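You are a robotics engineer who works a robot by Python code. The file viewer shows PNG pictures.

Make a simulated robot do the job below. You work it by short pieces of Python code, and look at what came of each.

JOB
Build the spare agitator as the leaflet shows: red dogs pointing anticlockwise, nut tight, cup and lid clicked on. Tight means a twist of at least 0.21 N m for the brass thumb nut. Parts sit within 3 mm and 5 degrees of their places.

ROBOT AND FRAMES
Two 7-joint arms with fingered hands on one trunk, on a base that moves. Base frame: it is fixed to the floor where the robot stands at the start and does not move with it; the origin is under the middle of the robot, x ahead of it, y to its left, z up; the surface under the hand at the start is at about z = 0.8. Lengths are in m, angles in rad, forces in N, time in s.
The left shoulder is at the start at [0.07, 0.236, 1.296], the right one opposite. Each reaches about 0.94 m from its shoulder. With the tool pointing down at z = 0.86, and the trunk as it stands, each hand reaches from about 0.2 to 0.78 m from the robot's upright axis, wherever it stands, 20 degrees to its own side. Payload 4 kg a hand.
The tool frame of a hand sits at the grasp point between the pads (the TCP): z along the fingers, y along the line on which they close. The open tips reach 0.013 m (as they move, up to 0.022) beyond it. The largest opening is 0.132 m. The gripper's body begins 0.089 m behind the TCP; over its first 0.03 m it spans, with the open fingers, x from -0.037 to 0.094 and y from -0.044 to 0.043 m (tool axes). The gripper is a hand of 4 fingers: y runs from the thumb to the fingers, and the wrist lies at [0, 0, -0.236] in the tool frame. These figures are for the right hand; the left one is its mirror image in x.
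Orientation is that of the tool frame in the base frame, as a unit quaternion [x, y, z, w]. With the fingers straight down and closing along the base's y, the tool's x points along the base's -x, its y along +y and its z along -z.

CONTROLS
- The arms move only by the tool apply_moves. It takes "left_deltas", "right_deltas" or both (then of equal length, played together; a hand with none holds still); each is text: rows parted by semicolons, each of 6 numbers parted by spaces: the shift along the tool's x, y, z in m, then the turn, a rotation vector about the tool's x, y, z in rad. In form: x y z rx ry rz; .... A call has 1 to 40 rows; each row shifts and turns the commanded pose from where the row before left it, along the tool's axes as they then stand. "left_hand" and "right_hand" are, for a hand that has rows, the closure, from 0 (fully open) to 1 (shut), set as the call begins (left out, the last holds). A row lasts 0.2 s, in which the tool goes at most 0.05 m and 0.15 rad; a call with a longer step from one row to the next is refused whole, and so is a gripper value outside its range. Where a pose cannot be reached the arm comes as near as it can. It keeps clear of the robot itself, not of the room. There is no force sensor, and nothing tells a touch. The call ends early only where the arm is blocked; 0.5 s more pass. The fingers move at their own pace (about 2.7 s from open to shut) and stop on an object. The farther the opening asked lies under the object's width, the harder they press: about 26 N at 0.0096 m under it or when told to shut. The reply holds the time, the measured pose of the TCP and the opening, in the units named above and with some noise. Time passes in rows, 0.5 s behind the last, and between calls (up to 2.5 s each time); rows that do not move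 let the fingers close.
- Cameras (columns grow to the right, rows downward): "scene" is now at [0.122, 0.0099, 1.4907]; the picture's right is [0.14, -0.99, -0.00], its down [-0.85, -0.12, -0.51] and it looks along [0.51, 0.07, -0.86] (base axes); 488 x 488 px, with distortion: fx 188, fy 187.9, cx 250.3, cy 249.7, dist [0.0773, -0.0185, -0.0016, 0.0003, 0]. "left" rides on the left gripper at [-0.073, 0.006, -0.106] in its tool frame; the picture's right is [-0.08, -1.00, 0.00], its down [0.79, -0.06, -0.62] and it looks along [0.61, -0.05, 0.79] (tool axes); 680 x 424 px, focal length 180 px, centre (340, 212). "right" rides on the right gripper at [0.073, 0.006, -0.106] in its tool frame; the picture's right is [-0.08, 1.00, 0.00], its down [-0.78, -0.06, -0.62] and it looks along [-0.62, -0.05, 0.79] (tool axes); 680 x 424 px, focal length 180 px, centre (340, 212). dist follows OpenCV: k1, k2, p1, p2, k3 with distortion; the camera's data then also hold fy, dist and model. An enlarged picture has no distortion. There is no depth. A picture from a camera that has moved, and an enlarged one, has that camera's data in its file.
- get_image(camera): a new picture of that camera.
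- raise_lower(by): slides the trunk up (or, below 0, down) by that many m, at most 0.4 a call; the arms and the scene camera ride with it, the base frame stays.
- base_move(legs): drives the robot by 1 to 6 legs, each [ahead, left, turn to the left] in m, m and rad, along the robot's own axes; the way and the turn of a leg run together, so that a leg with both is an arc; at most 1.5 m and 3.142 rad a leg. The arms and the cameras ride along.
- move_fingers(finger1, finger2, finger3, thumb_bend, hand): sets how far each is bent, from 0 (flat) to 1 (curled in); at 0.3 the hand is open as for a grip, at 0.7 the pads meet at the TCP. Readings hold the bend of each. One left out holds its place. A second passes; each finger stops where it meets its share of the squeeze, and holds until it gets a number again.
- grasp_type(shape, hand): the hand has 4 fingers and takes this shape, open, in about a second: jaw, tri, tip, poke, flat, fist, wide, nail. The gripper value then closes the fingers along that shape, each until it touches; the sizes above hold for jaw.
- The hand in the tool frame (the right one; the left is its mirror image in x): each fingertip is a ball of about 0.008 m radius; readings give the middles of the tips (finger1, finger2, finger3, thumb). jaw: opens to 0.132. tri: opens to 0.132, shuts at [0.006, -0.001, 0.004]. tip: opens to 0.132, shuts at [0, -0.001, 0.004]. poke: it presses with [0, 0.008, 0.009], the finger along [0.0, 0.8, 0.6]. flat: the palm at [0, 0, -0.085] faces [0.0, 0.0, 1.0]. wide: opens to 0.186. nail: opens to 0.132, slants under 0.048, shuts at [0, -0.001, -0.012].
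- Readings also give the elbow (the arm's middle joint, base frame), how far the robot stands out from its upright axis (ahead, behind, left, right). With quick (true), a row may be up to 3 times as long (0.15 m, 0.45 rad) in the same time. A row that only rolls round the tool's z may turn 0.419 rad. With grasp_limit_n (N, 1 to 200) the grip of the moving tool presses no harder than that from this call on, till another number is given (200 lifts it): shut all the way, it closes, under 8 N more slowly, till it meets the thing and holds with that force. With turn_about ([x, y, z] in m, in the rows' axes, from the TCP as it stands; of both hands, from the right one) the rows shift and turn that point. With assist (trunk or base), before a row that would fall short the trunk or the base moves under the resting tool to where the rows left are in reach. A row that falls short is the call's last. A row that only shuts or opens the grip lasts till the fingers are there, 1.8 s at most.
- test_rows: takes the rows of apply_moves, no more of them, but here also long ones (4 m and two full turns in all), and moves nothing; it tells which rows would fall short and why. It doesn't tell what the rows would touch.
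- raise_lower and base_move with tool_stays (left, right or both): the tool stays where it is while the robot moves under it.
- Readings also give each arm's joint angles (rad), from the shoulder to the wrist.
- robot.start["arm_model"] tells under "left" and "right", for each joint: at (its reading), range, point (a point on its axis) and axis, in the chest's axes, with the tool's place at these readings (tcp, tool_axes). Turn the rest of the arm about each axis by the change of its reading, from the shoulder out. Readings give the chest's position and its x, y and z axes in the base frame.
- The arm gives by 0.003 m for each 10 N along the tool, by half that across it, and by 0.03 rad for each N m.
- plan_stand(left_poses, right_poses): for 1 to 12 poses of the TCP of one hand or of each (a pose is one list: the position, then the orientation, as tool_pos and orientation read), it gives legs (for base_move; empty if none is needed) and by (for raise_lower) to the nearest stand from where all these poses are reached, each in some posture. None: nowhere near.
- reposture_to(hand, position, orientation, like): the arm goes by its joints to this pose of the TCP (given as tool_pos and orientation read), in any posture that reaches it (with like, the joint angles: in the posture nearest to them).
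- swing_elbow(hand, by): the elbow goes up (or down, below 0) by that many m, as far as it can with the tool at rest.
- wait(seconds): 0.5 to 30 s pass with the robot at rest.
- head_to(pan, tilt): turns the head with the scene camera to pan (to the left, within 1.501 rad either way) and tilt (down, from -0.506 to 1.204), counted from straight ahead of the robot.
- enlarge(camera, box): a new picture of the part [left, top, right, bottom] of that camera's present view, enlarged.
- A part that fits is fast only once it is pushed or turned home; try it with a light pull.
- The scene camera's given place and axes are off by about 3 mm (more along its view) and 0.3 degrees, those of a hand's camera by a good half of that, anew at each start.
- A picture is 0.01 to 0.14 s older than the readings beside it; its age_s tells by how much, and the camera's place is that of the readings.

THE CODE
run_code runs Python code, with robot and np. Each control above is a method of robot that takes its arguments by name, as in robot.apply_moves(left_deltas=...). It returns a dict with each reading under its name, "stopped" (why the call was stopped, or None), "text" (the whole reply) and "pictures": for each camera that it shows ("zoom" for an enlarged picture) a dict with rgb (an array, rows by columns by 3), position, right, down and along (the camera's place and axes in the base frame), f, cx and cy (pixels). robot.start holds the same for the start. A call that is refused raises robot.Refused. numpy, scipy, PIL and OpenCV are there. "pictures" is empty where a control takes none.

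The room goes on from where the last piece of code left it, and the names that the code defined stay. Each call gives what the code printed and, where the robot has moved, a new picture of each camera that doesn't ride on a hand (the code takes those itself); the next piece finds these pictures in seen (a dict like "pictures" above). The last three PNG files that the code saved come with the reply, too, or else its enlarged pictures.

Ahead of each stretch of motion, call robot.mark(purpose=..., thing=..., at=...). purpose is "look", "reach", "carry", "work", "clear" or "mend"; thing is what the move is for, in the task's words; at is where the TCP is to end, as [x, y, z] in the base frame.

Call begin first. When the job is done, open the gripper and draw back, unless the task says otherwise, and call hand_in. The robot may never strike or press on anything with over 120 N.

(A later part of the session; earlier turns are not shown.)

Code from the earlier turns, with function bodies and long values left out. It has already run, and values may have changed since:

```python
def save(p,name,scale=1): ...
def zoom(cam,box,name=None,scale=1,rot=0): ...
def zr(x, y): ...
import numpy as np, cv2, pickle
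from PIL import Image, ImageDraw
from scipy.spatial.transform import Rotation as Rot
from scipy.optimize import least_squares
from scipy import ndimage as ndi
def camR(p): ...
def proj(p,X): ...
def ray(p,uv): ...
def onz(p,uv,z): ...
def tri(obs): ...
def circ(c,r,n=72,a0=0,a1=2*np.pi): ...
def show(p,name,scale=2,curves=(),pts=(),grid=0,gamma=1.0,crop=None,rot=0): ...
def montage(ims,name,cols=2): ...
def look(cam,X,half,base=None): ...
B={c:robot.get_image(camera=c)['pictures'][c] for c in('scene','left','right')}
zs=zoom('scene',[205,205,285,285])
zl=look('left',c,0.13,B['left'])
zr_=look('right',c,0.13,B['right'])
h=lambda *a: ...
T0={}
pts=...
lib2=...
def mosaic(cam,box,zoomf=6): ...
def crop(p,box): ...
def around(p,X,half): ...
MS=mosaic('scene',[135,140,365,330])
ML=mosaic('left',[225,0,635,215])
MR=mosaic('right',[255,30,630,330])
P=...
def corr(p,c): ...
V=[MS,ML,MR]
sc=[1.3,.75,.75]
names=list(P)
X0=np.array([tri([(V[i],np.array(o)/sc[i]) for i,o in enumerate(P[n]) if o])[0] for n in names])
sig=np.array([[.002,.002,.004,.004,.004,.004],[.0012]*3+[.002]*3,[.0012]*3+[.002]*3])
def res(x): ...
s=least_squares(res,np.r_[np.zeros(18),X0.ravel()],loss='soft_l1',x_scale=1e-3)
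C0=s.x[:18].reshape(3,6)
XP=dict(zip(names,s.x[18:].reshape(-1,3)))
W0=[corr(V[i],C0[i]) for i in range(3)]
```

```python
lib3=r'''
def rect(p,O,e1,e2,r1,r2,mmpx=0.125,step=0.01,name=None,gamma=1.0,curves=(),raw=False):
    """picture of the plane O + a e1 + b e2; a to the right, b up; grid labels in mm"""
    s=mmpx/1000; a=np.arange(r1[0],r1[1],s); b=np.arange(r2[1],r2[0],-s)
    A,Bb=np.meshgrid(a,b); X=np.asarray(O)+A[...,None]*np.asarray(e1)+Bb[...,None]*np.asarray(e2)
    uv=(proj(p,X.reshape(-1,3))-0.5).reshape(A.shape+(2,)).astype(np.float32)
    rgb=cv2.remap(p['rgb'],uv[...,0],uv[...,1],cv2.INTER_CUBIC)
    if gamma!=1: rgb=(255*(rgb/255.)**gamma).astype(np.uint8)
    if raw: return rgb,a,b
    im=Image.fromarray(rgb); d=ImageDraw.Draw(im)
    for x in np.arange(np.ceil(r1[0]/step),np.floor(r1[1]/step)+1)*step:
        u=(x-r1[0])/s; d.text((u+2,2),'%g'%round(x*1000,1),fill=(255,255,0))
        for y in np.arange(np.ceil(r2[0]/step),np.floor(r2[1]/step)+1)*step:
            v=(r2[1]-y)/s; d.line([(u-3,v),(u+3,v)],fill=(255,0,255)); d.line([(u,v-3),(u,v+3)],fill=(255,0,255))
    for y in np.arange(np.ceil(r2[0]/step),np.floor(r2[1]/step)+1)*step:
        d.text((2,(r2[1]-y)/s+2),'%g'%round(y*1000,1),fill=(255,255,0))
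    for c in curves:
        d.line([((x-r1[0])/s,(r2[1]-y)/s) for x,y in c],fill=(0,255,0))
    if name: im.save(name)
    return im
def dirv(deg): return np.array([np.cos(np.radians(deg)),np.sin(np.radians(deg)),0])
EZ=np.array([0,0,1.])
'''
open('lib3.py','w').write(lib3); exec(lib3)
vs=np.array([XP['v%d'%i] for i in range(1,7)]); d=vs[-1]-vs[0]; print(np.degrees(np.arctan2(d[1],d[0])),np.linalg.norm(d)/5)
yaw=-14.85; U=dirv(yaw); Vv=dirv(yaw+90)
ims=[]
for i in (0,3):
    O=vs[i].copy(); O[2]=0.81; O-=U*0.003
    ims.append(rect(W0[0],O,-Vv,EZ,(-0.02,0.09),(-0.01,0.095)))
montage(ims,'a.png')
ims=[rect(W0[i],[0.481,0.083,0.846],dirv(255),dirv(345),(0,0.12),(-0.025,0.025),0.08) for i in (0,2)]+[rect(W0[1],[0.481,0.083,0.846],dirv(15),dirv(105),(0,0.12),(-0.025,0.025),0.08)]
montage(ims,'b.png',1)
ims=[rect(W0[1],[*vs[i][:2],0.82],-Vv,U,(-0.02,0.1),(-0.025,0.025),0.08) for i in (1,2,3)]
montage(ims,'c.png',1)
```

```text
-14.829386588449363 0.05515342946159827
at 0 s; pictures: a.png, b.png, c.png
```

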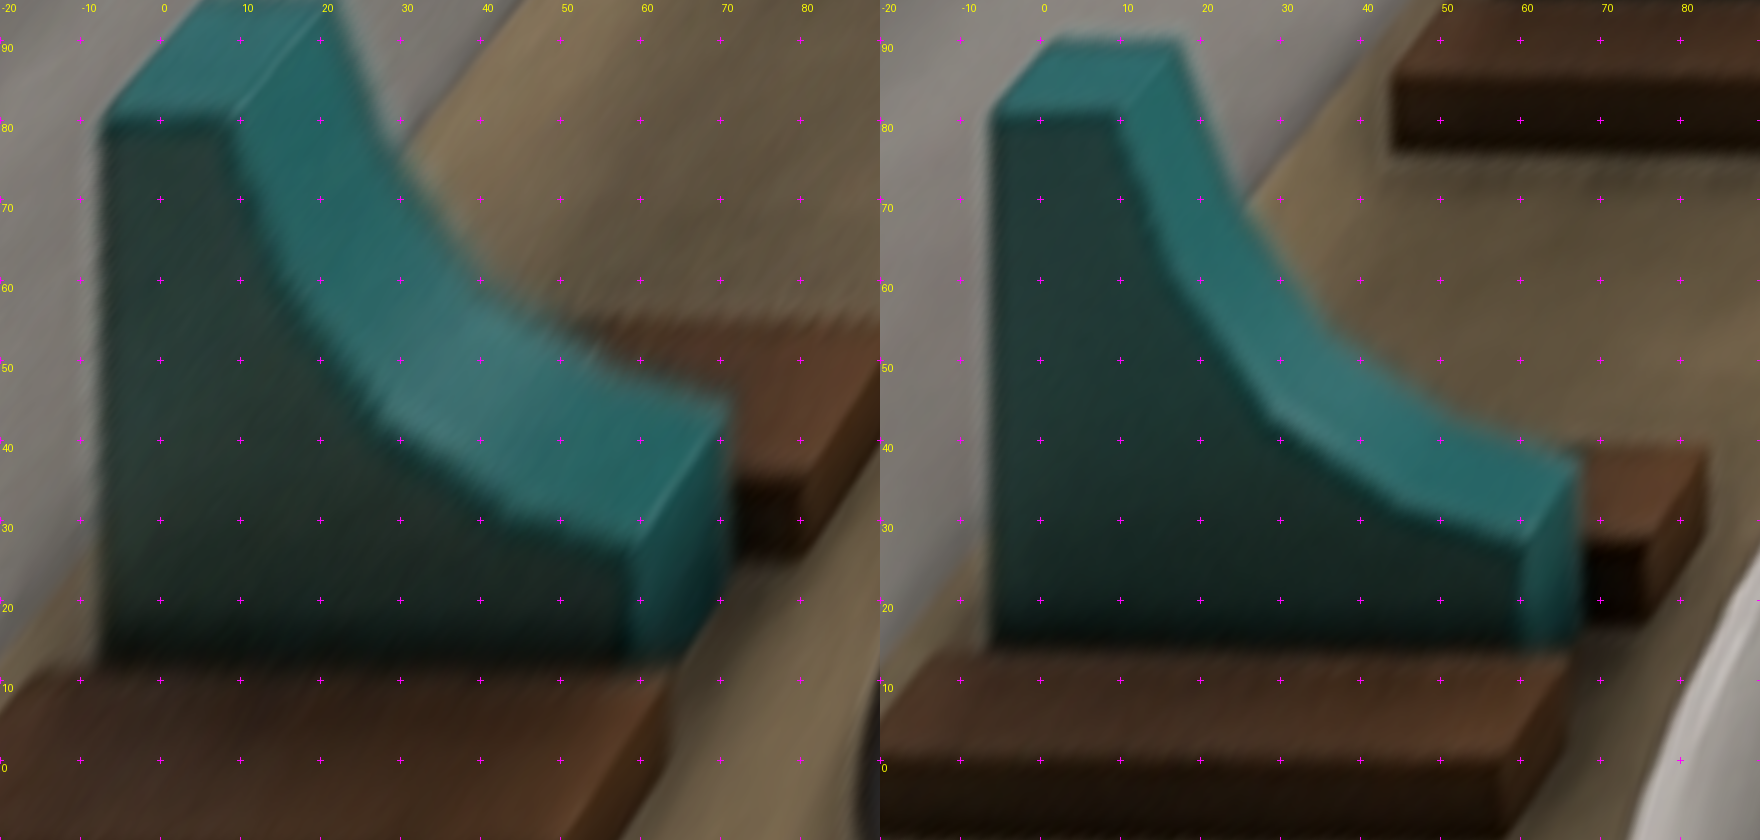

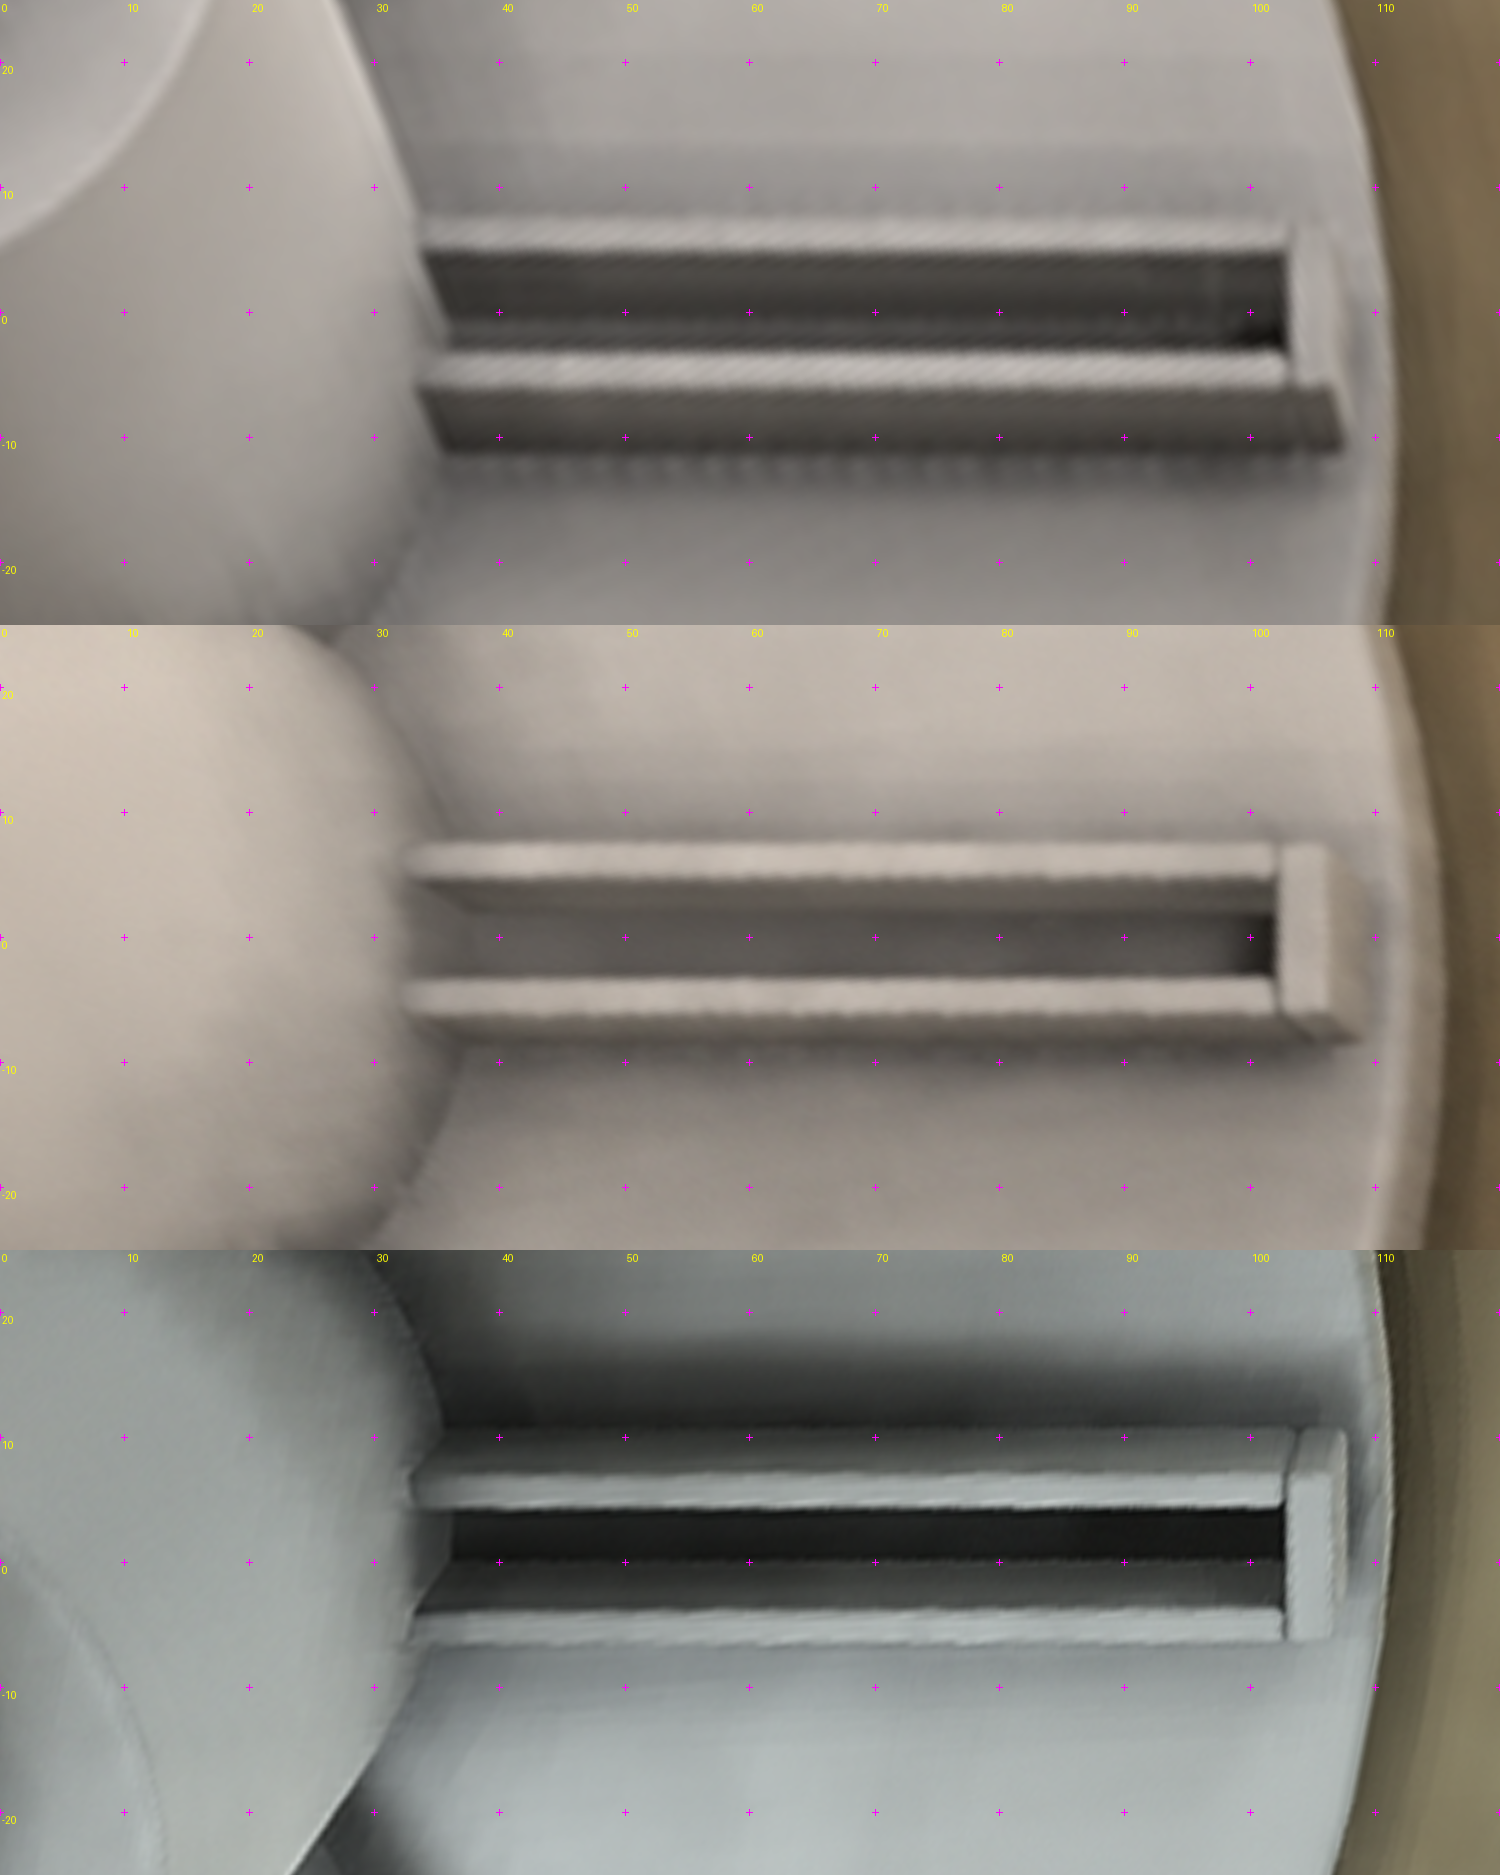

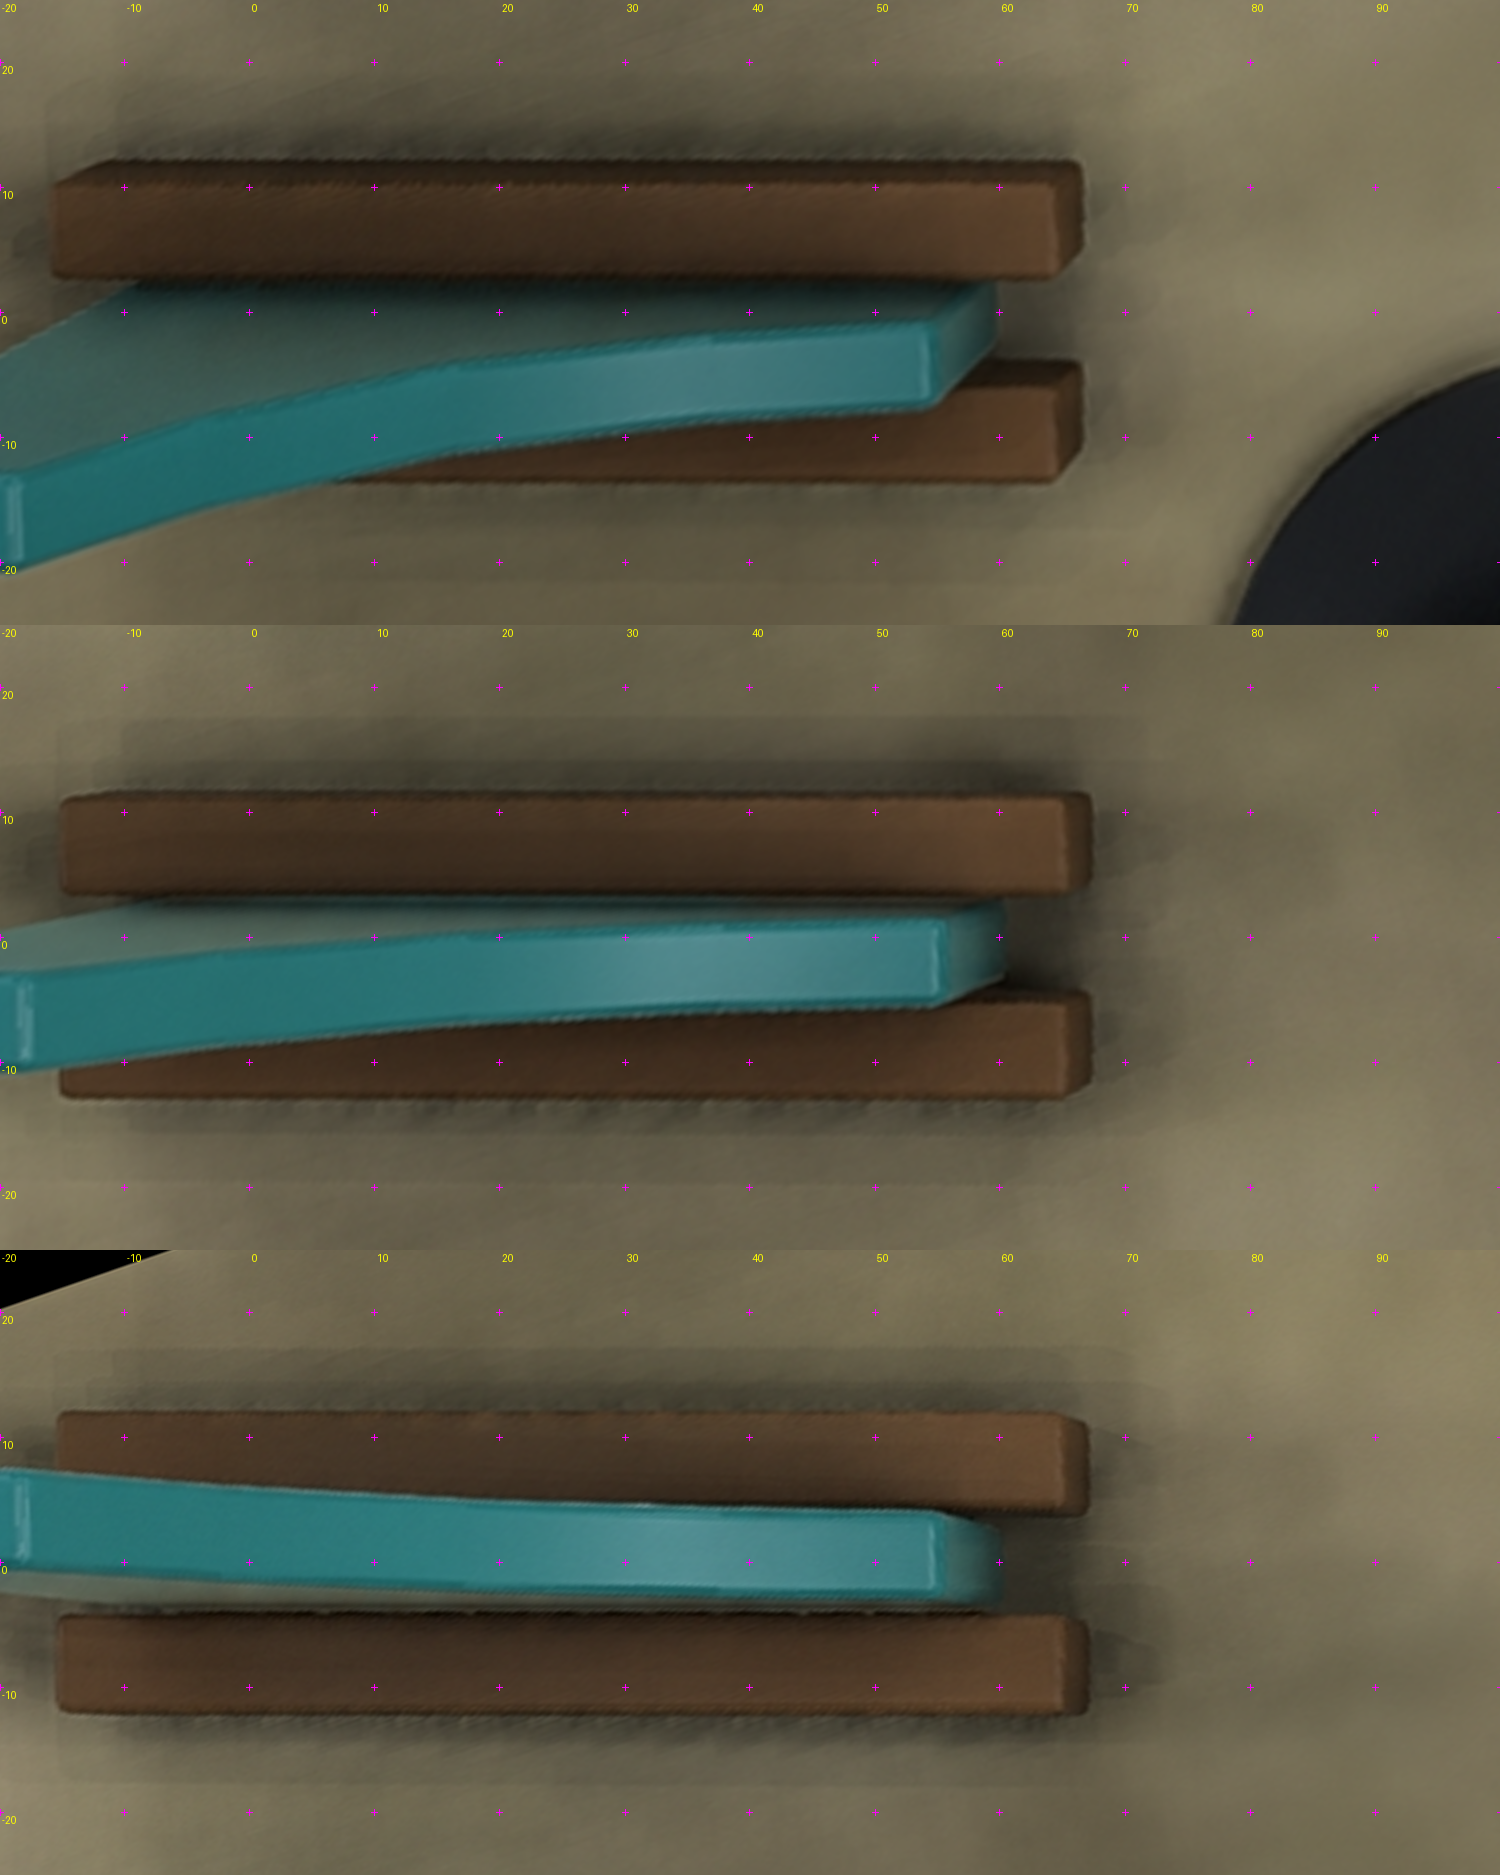

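```python
ims=[]
c=XP['camF']*.5+XP['camN']*.5
for i in (0,2): ims.append(rect(W0[i],[c[0],c[1],0.819],-Vv,U,(-0.045,0.045),(-0.045,0.045),0.1))
c=XP['d3tip']
for i in (0,2): ims.append(rect(W0[i],[c[0],c[1],0.833],-Vv,U,(-0.025,0.065),(-0.05,0.04),0.1))
montage(ims,'a.png')
ims=[]
for i in (0,1): ims.append(rect(W0[i],[0.481,0.083,1.021],-Vv,U,(-0.03,0.03),(-0.03,0.03),0.07,0.005))
ims.append(show(around(W0[0],XP['d2tip'],0.04),None,6)); ims.append(show(around(W0[1],XP['d2tip'],0.04),None,5))
montage(ims,'b.png')
ims=[show(zoom('scene',[272,194,296,218]),None,2),show(zoom('scene',[294,198,318,222]),None,2),show(zoom('scene',[300,190,320,210]),None,2),show(crop(MR,[380,1220,680,1450]),None,3.2,rot=180)]
montage(ims,'c.png')
```

```text
at 0 s; pictures: a.png, b.png, c.png
```

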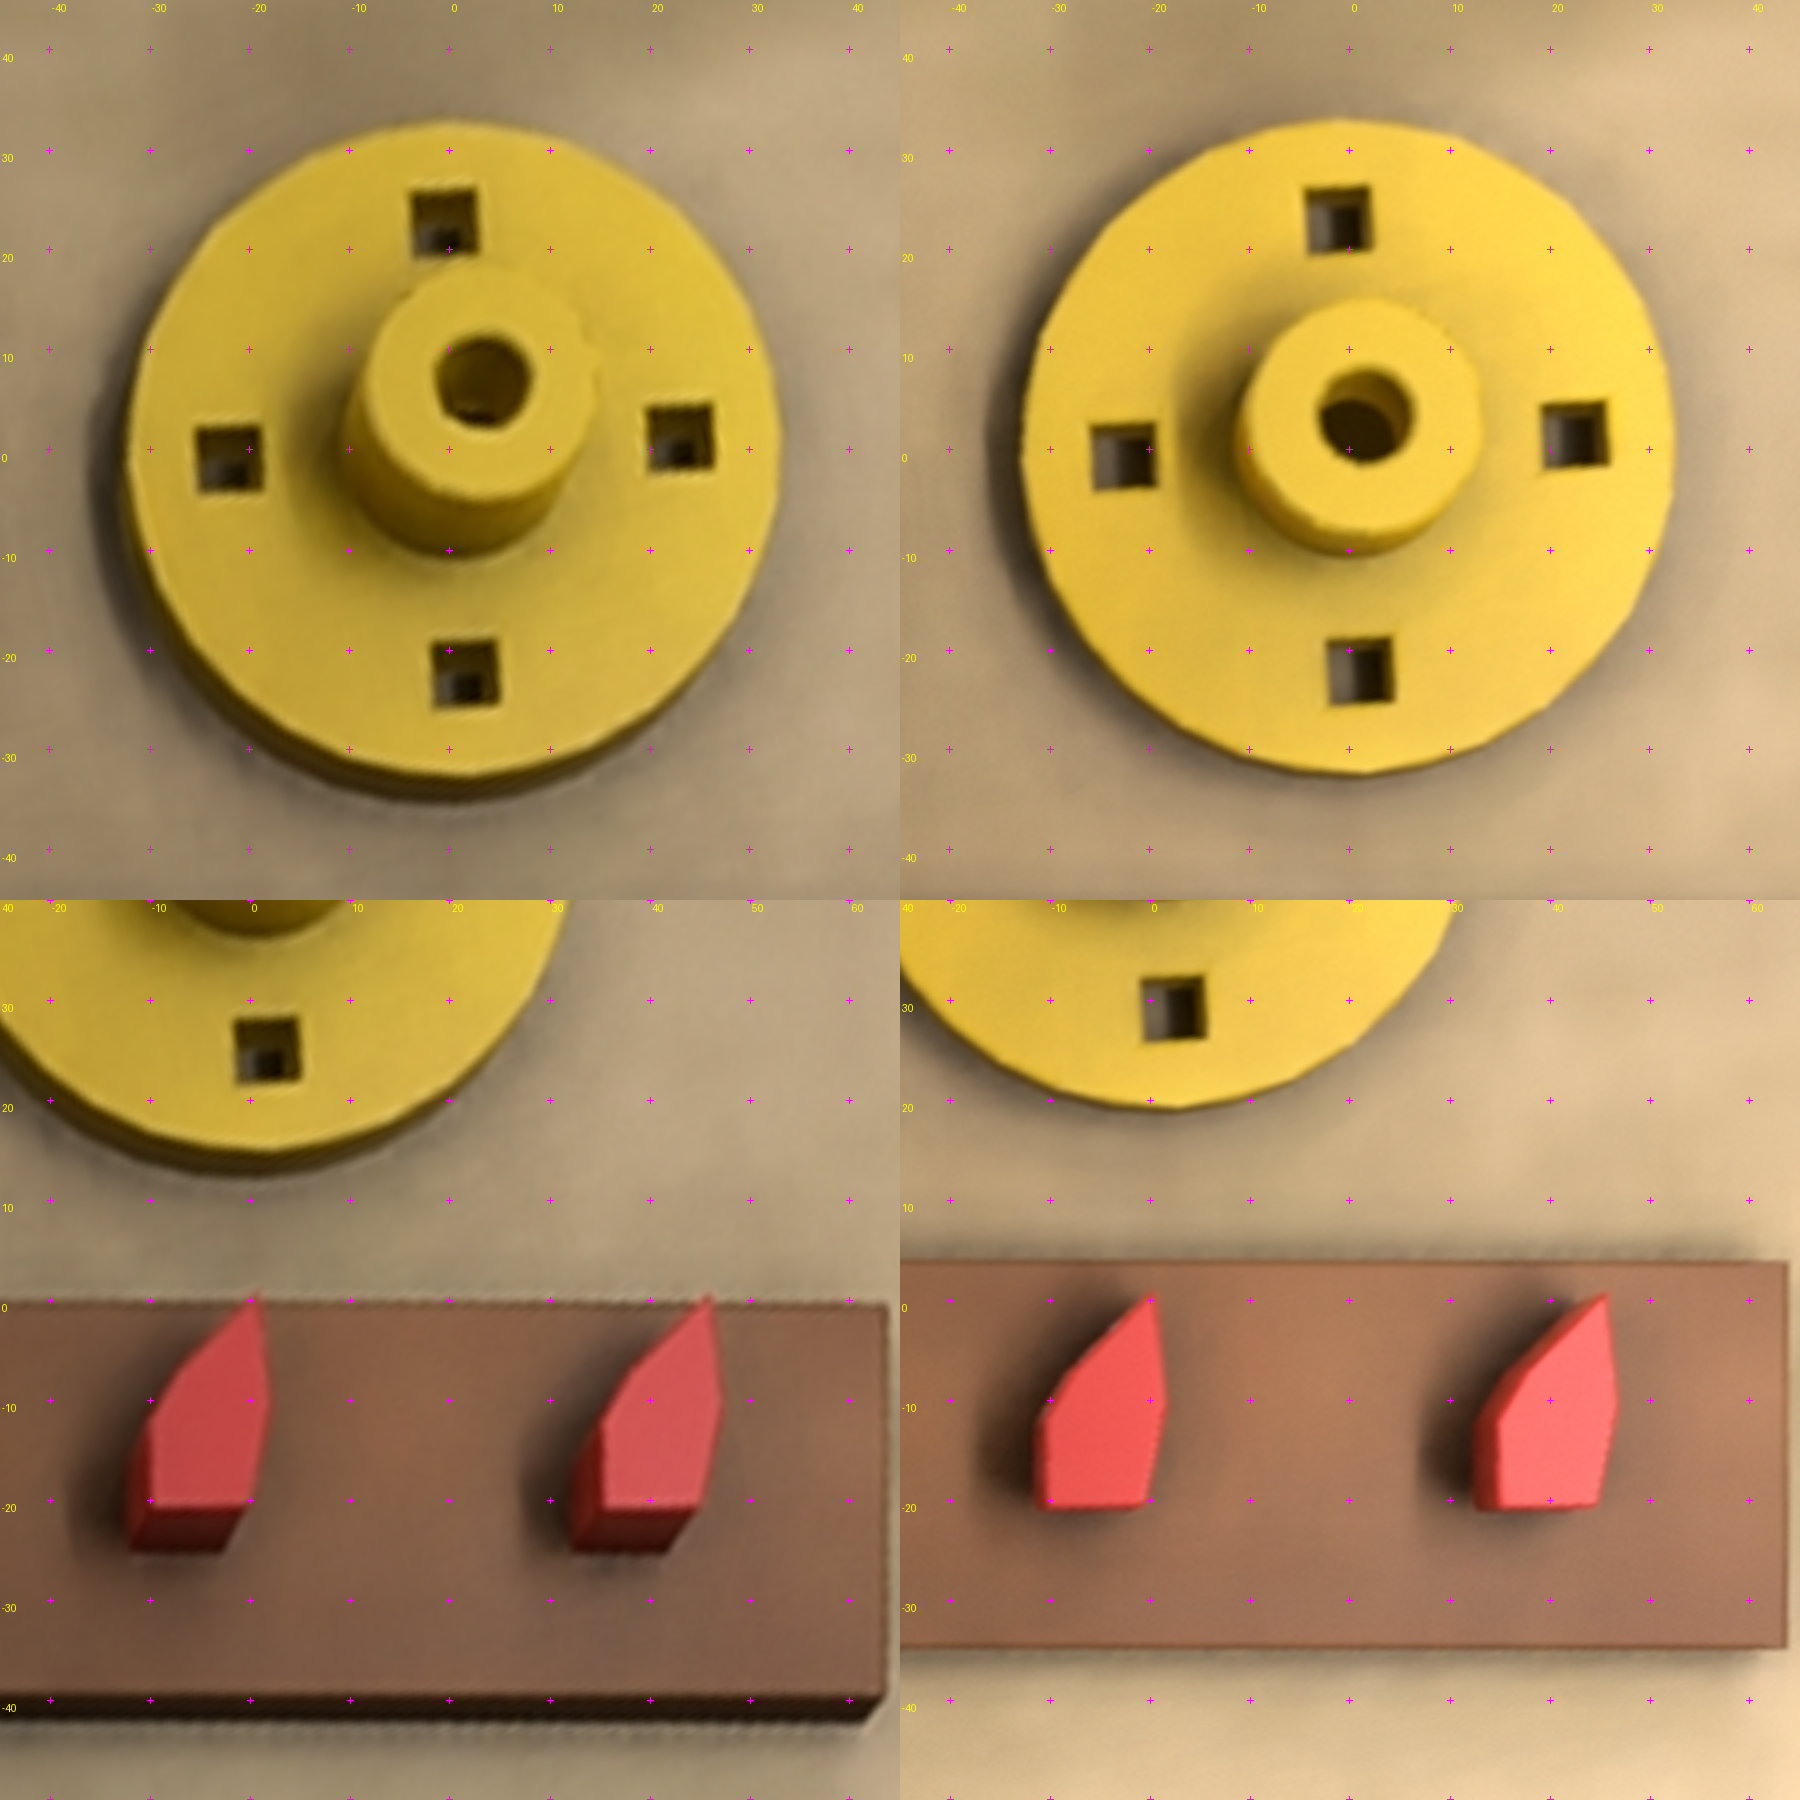

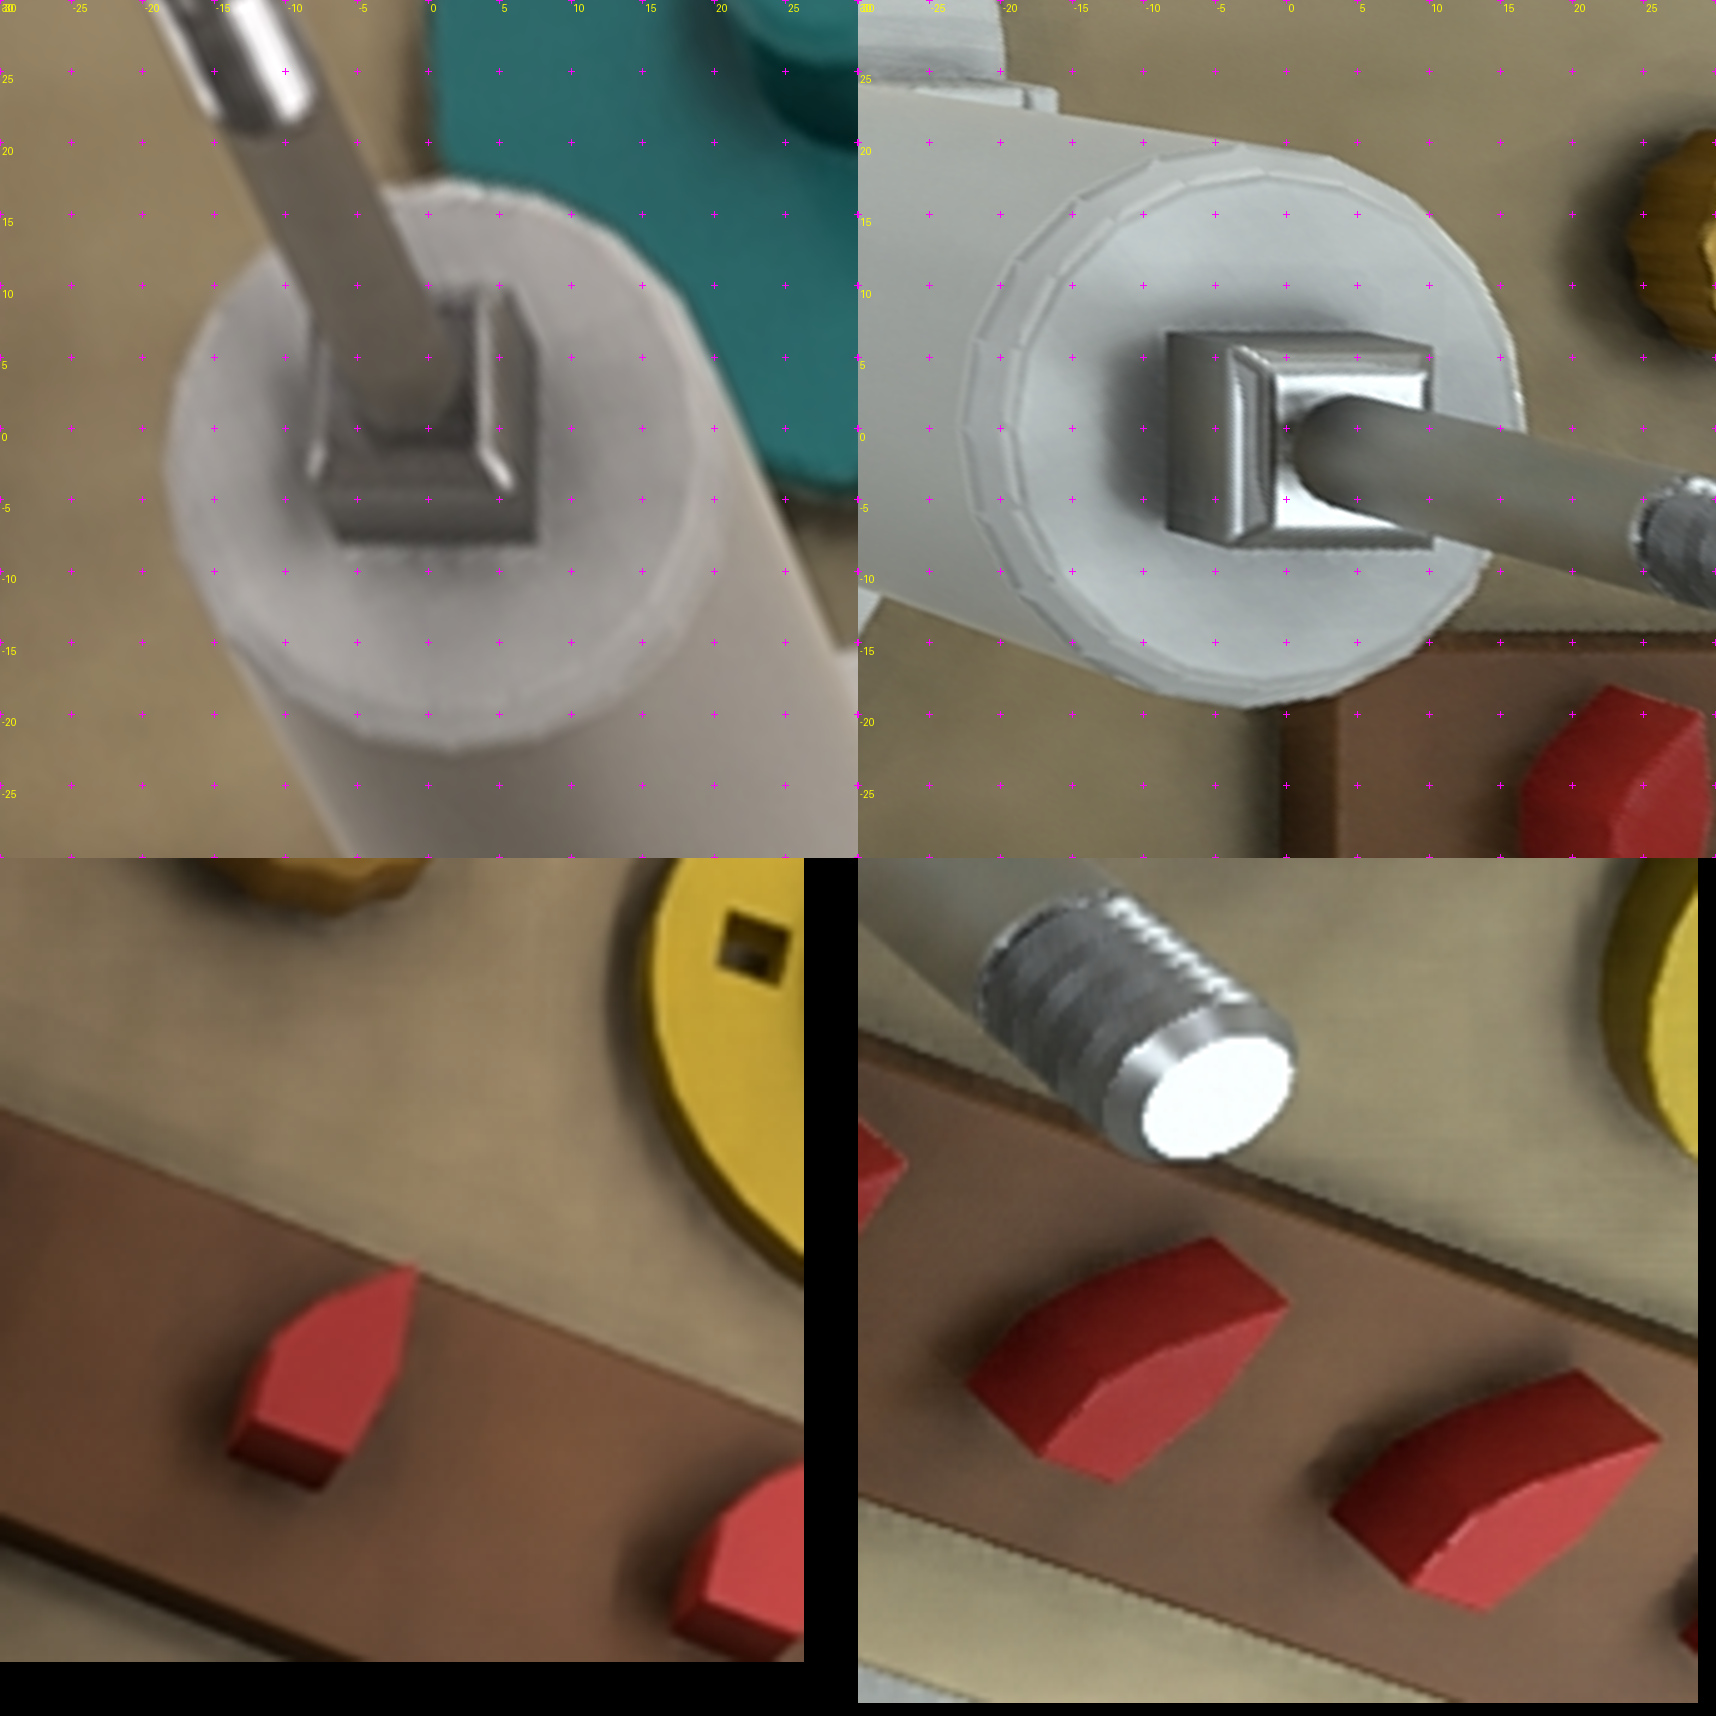

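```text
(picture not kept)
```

```python
lib4=r'''
def samp(p,uv,key='_f'):
    if key not in p or p[key].shape[:2]!=p['rgb'].shape[:2]:
        p[key]=np.sqrt(p['rgb'].astype(np.float32)/255.)*255
    uv=(uv-0.5).astype(np.float32)
    return cv2.remap(p[key],uv[...,0],uv[...,1],cv2.INTER_LINEAR,borderMode=cv2.BORDER_REPLICATE)
def edges(p,X,Tn,rng,thr=2.0,smooth=1.0,wid=3,sign=0,near=0.0):
    """X points, Tn tangents. Search along the picture normal. returns uv found, normal, strength"""
    uv=proj(p,X); t=proj(p,X+Tn*1e-4)-uv; t/=np.linalg.norm(t,axis=1)[:,None]+1e-12; n=np.stack([-t[:,1],t[:,0]],1)
    s=np.arange(-rng-3,rng+3.01,0.5)
    prof=0
    ws=np.linspace(-wid,wid,5)
    for w in ws: prof=prof+samp(p,uv[:,None,:]+s[None,:,None]*n[:,None,:]+w*t[:,None,:])/len(ws)
    g=ndi.gaussian_filter1d(prof,smooth*2,axis=1,order=1)*2
    if np.isscalar(sign) and sign==0: m=np.linalg.norm(g,axis=2)/np.sqrt(3)
    elif np.isscalar(sign): m=np.maximum(0,sign*g.mean(2))
    else: m=np.maximum(0,g@np.asarray(sign,float))
    mm=m*np.exp(-near*(s/rng)**2)[None,:]
    mm[:,:6]=0; mm[:,-6:]=0
    k=mm.argmax(1); i=np.arange(len(k)); k=k.clip(1,len(s)-2)
    a,b,c=m[i,k-1],m[i,k],m[i,k+1]; den=a-2*b+c; off=np.where(den<-1e-9,0.5*(a-c)/np.where(den<-1e-9,den,-1),0).clip(-1,1)
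    d=s[k]+off*0.5; H,W=p['rgb'].shape[:2]
    depth=(X-p['position'])@camR(p)[:,2]
    ok=(b>thr)&(b>=a)&(b>=c)&(uv[:,0]>4)&(uv[:,0]<W-4)&(uv[:,1]>4)&(uv[:,1]<H-4)&(depth>0.02)
    return uv+d[:,None]*n,n,ok,b
def arc(c,r,n=60,a0=0,a1=360):
    a=np.radians(np.linspace(a0,a1,n,endpoint=False)+ (a1-a0)/n/2); z=0*a
    return np.asarray(c)+r*np.stack([np.cos(a),np.sin(a),z],1),np.stack([-np.sin(a),np.cos(a),z],1)
def seg(a,b,n=10):
    a=np.asarray(a,float);b=np.asarray(b,float); t=(np.arange(n)+.5)/n
    return a+t[:,None]*(b-a),np.tile((b-a)/np.linalg.norm(b-a),(n,1))
def fit(model,x0,prior=None,rngs=(8,5,3,2),thr=2.0,fs=0.6,smooth=1.0,verbose=True,near=0.5):
    """model(x)-> list of (view,(X,T)[,sign]); prior: sd per parameter (about x0)"""
    x0=np.array(x0,float); x=x0.copy(); sd=np.full(len(x),1.0) if prior is None else np.array(prior,float)
    for rng in rngs:
        ob=[]
        for it in model(x):
            ob.append(edges(it[0],*it[1],rng,thr,smooth,sign=it[2] if len(it)>2 else 0,near=near))
        def r(x):
            out=[(x-x0)/sd]
            for it,(uv,n,ok,b) in zip(model(x),ob):
                e=((proj(it[0],it[1][0])-uv)*n).sum(1)[ok]
                f=max(fs,rng/4); out.append(np.sign(e)*np.sqrt(np.log1p((e/f)**2))*0.7)
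            return np.concatenate(out)
        s=least_squares(r,x,x_scale=np.minimum(sd,1e-3),max_nfev=25); x=s.x
    if verbose:
        es=[((proj(it[0],it[1][0])-uv)*n).sum(1)[ok] for it,(uv,n,ok,b) in zip(model(x),ob)]; e=np.concatenate(es)
        print('  n',len(e),'of',sum(len(o[2]) for o in ob),'med|e| %.2f'%np.median(abs(e)),'inl %.2f'%np.mean(abs(e)<1))
    fit.J=s.jac; fit.ob=ob
    return x
def overlay(view,items,scale=1,gamma=1.0,name=None,col=(255,0,255)):
    im=show(view,None,scale,gamma=gamma); d=ImageDraw.Draw(im)
    for X in items:
        X=X[0] if isinstance(X,tuple) else X
        for u,v in proj(view,X)*scale: d.ellipse([u-1,v-1,u+1,v+1],fill=col)
    if name: im.save(name)
    return im
'''
open('lib4.py','w').write(lib4); exec(lib4)
S0,L0,R0=W0
def sp(x,y): return np.array([x,y])/1.3
def lp(x,y): return np.array([x,y])/.75
# auger top, from the scene only, and its foot seen by the left camera
for z in (0.89,0.90,0.91): print(z,onz(S0,sp(595,461),z),np.linalg.norm(onz(S0,sp(544,465),z)-onz(S0,sp(646,457),z))/2,np.linalg.norm(onz(S0,sp(558,463),z)-onz(S0,sp(632,458),z))/2)
print('foot',onz(S0,sp(615,589),0.81))
print('cup rim',tri([(S0,sp(550,659)),(L0,lp(558,388))]))
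print('blue',tri([(S0,sp(1186,718)),(L0,lp(1340,278)),(R0,lp(463,762))]), tri([(S0,sp(1187,732)),(L0,lp(1318,286)),(R0,lp(462,750))]))
ims=[]
def rings(c,lst): return [arc([c[0],c[1],z],r,48) for r,z in lst]
G={'grey':([0.5247,-0.22],[(0.052,0.816),(0.027,0.828),(0.021,0.828)]),
 'blue':([0.625,-0.088],[(0.04,0.826),(0.022,0.814),(0.04,0.81)]),
 'lid':([0.6604,0.0616],[(0.045,0.82),(0.012,0.833)]),
 'black':([0.4715,0.3383],[(0.033,0.813),(0.012,0.825),(0.005,0.825)]),
 'cup':([0.5575,0.2472],[(0.045,0.905),(0.042,0.905),(0.045,0.81),(0.006,0.884)]),
 'nut':([0.4101,-0.1218],[(0.015,0.825),(0.004,0.825)]),
 'green':([0.6506,0.1809],[(0.011,0.844),(0.011,0.81)])}
rows=[]
for k,(c,l) in G.items():
    for Wv in W0:
        q=around(Wv,[c[0],c[1],l[0][1]],l[0][0]*1.5+0.005)
        if min(q['rgb'].shape[:2])<10: ims.append(Image.new('RGB',(10,10))); continue
        ims.append(overlay(q,rings(c,l),470/max(q['rgb'].shape[:2]),gamma=0.7 if k=='black' else 1))
montage(ims[:12],'a.png',3); montage(ims[12:],'b.png',3)
```

```text
0.89 [0.7058 0.2603 0.89  ] 0.028774216168340114 0.020880564225619628
0.9 [0.6962 0.2561 0.9   ] 0.028297104310720522 0.02053433881577539
0.91 [0.6865 0.252  0.91  ] 0.027819992453100944 0.020188113405931137
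foot [0.6806 0.2557 0.81  ]
cup rim (array([0.5607, 0.2473, 0.8953]), [7.389834126189787e-05, 7.389834126180708e-05])
blue (array([ 0.6212, -0.0882,  0.8252]), [0.0007245833904462386, 0.0004419745093982437, 0.00032849061370522826]) (array([ 0.6188, -0.0891,  0.8147]), [0.000873528443295854, 0.0002173980793232887, 0.000785802111648088])
at 0 s; pictures: a.png, b.png
```

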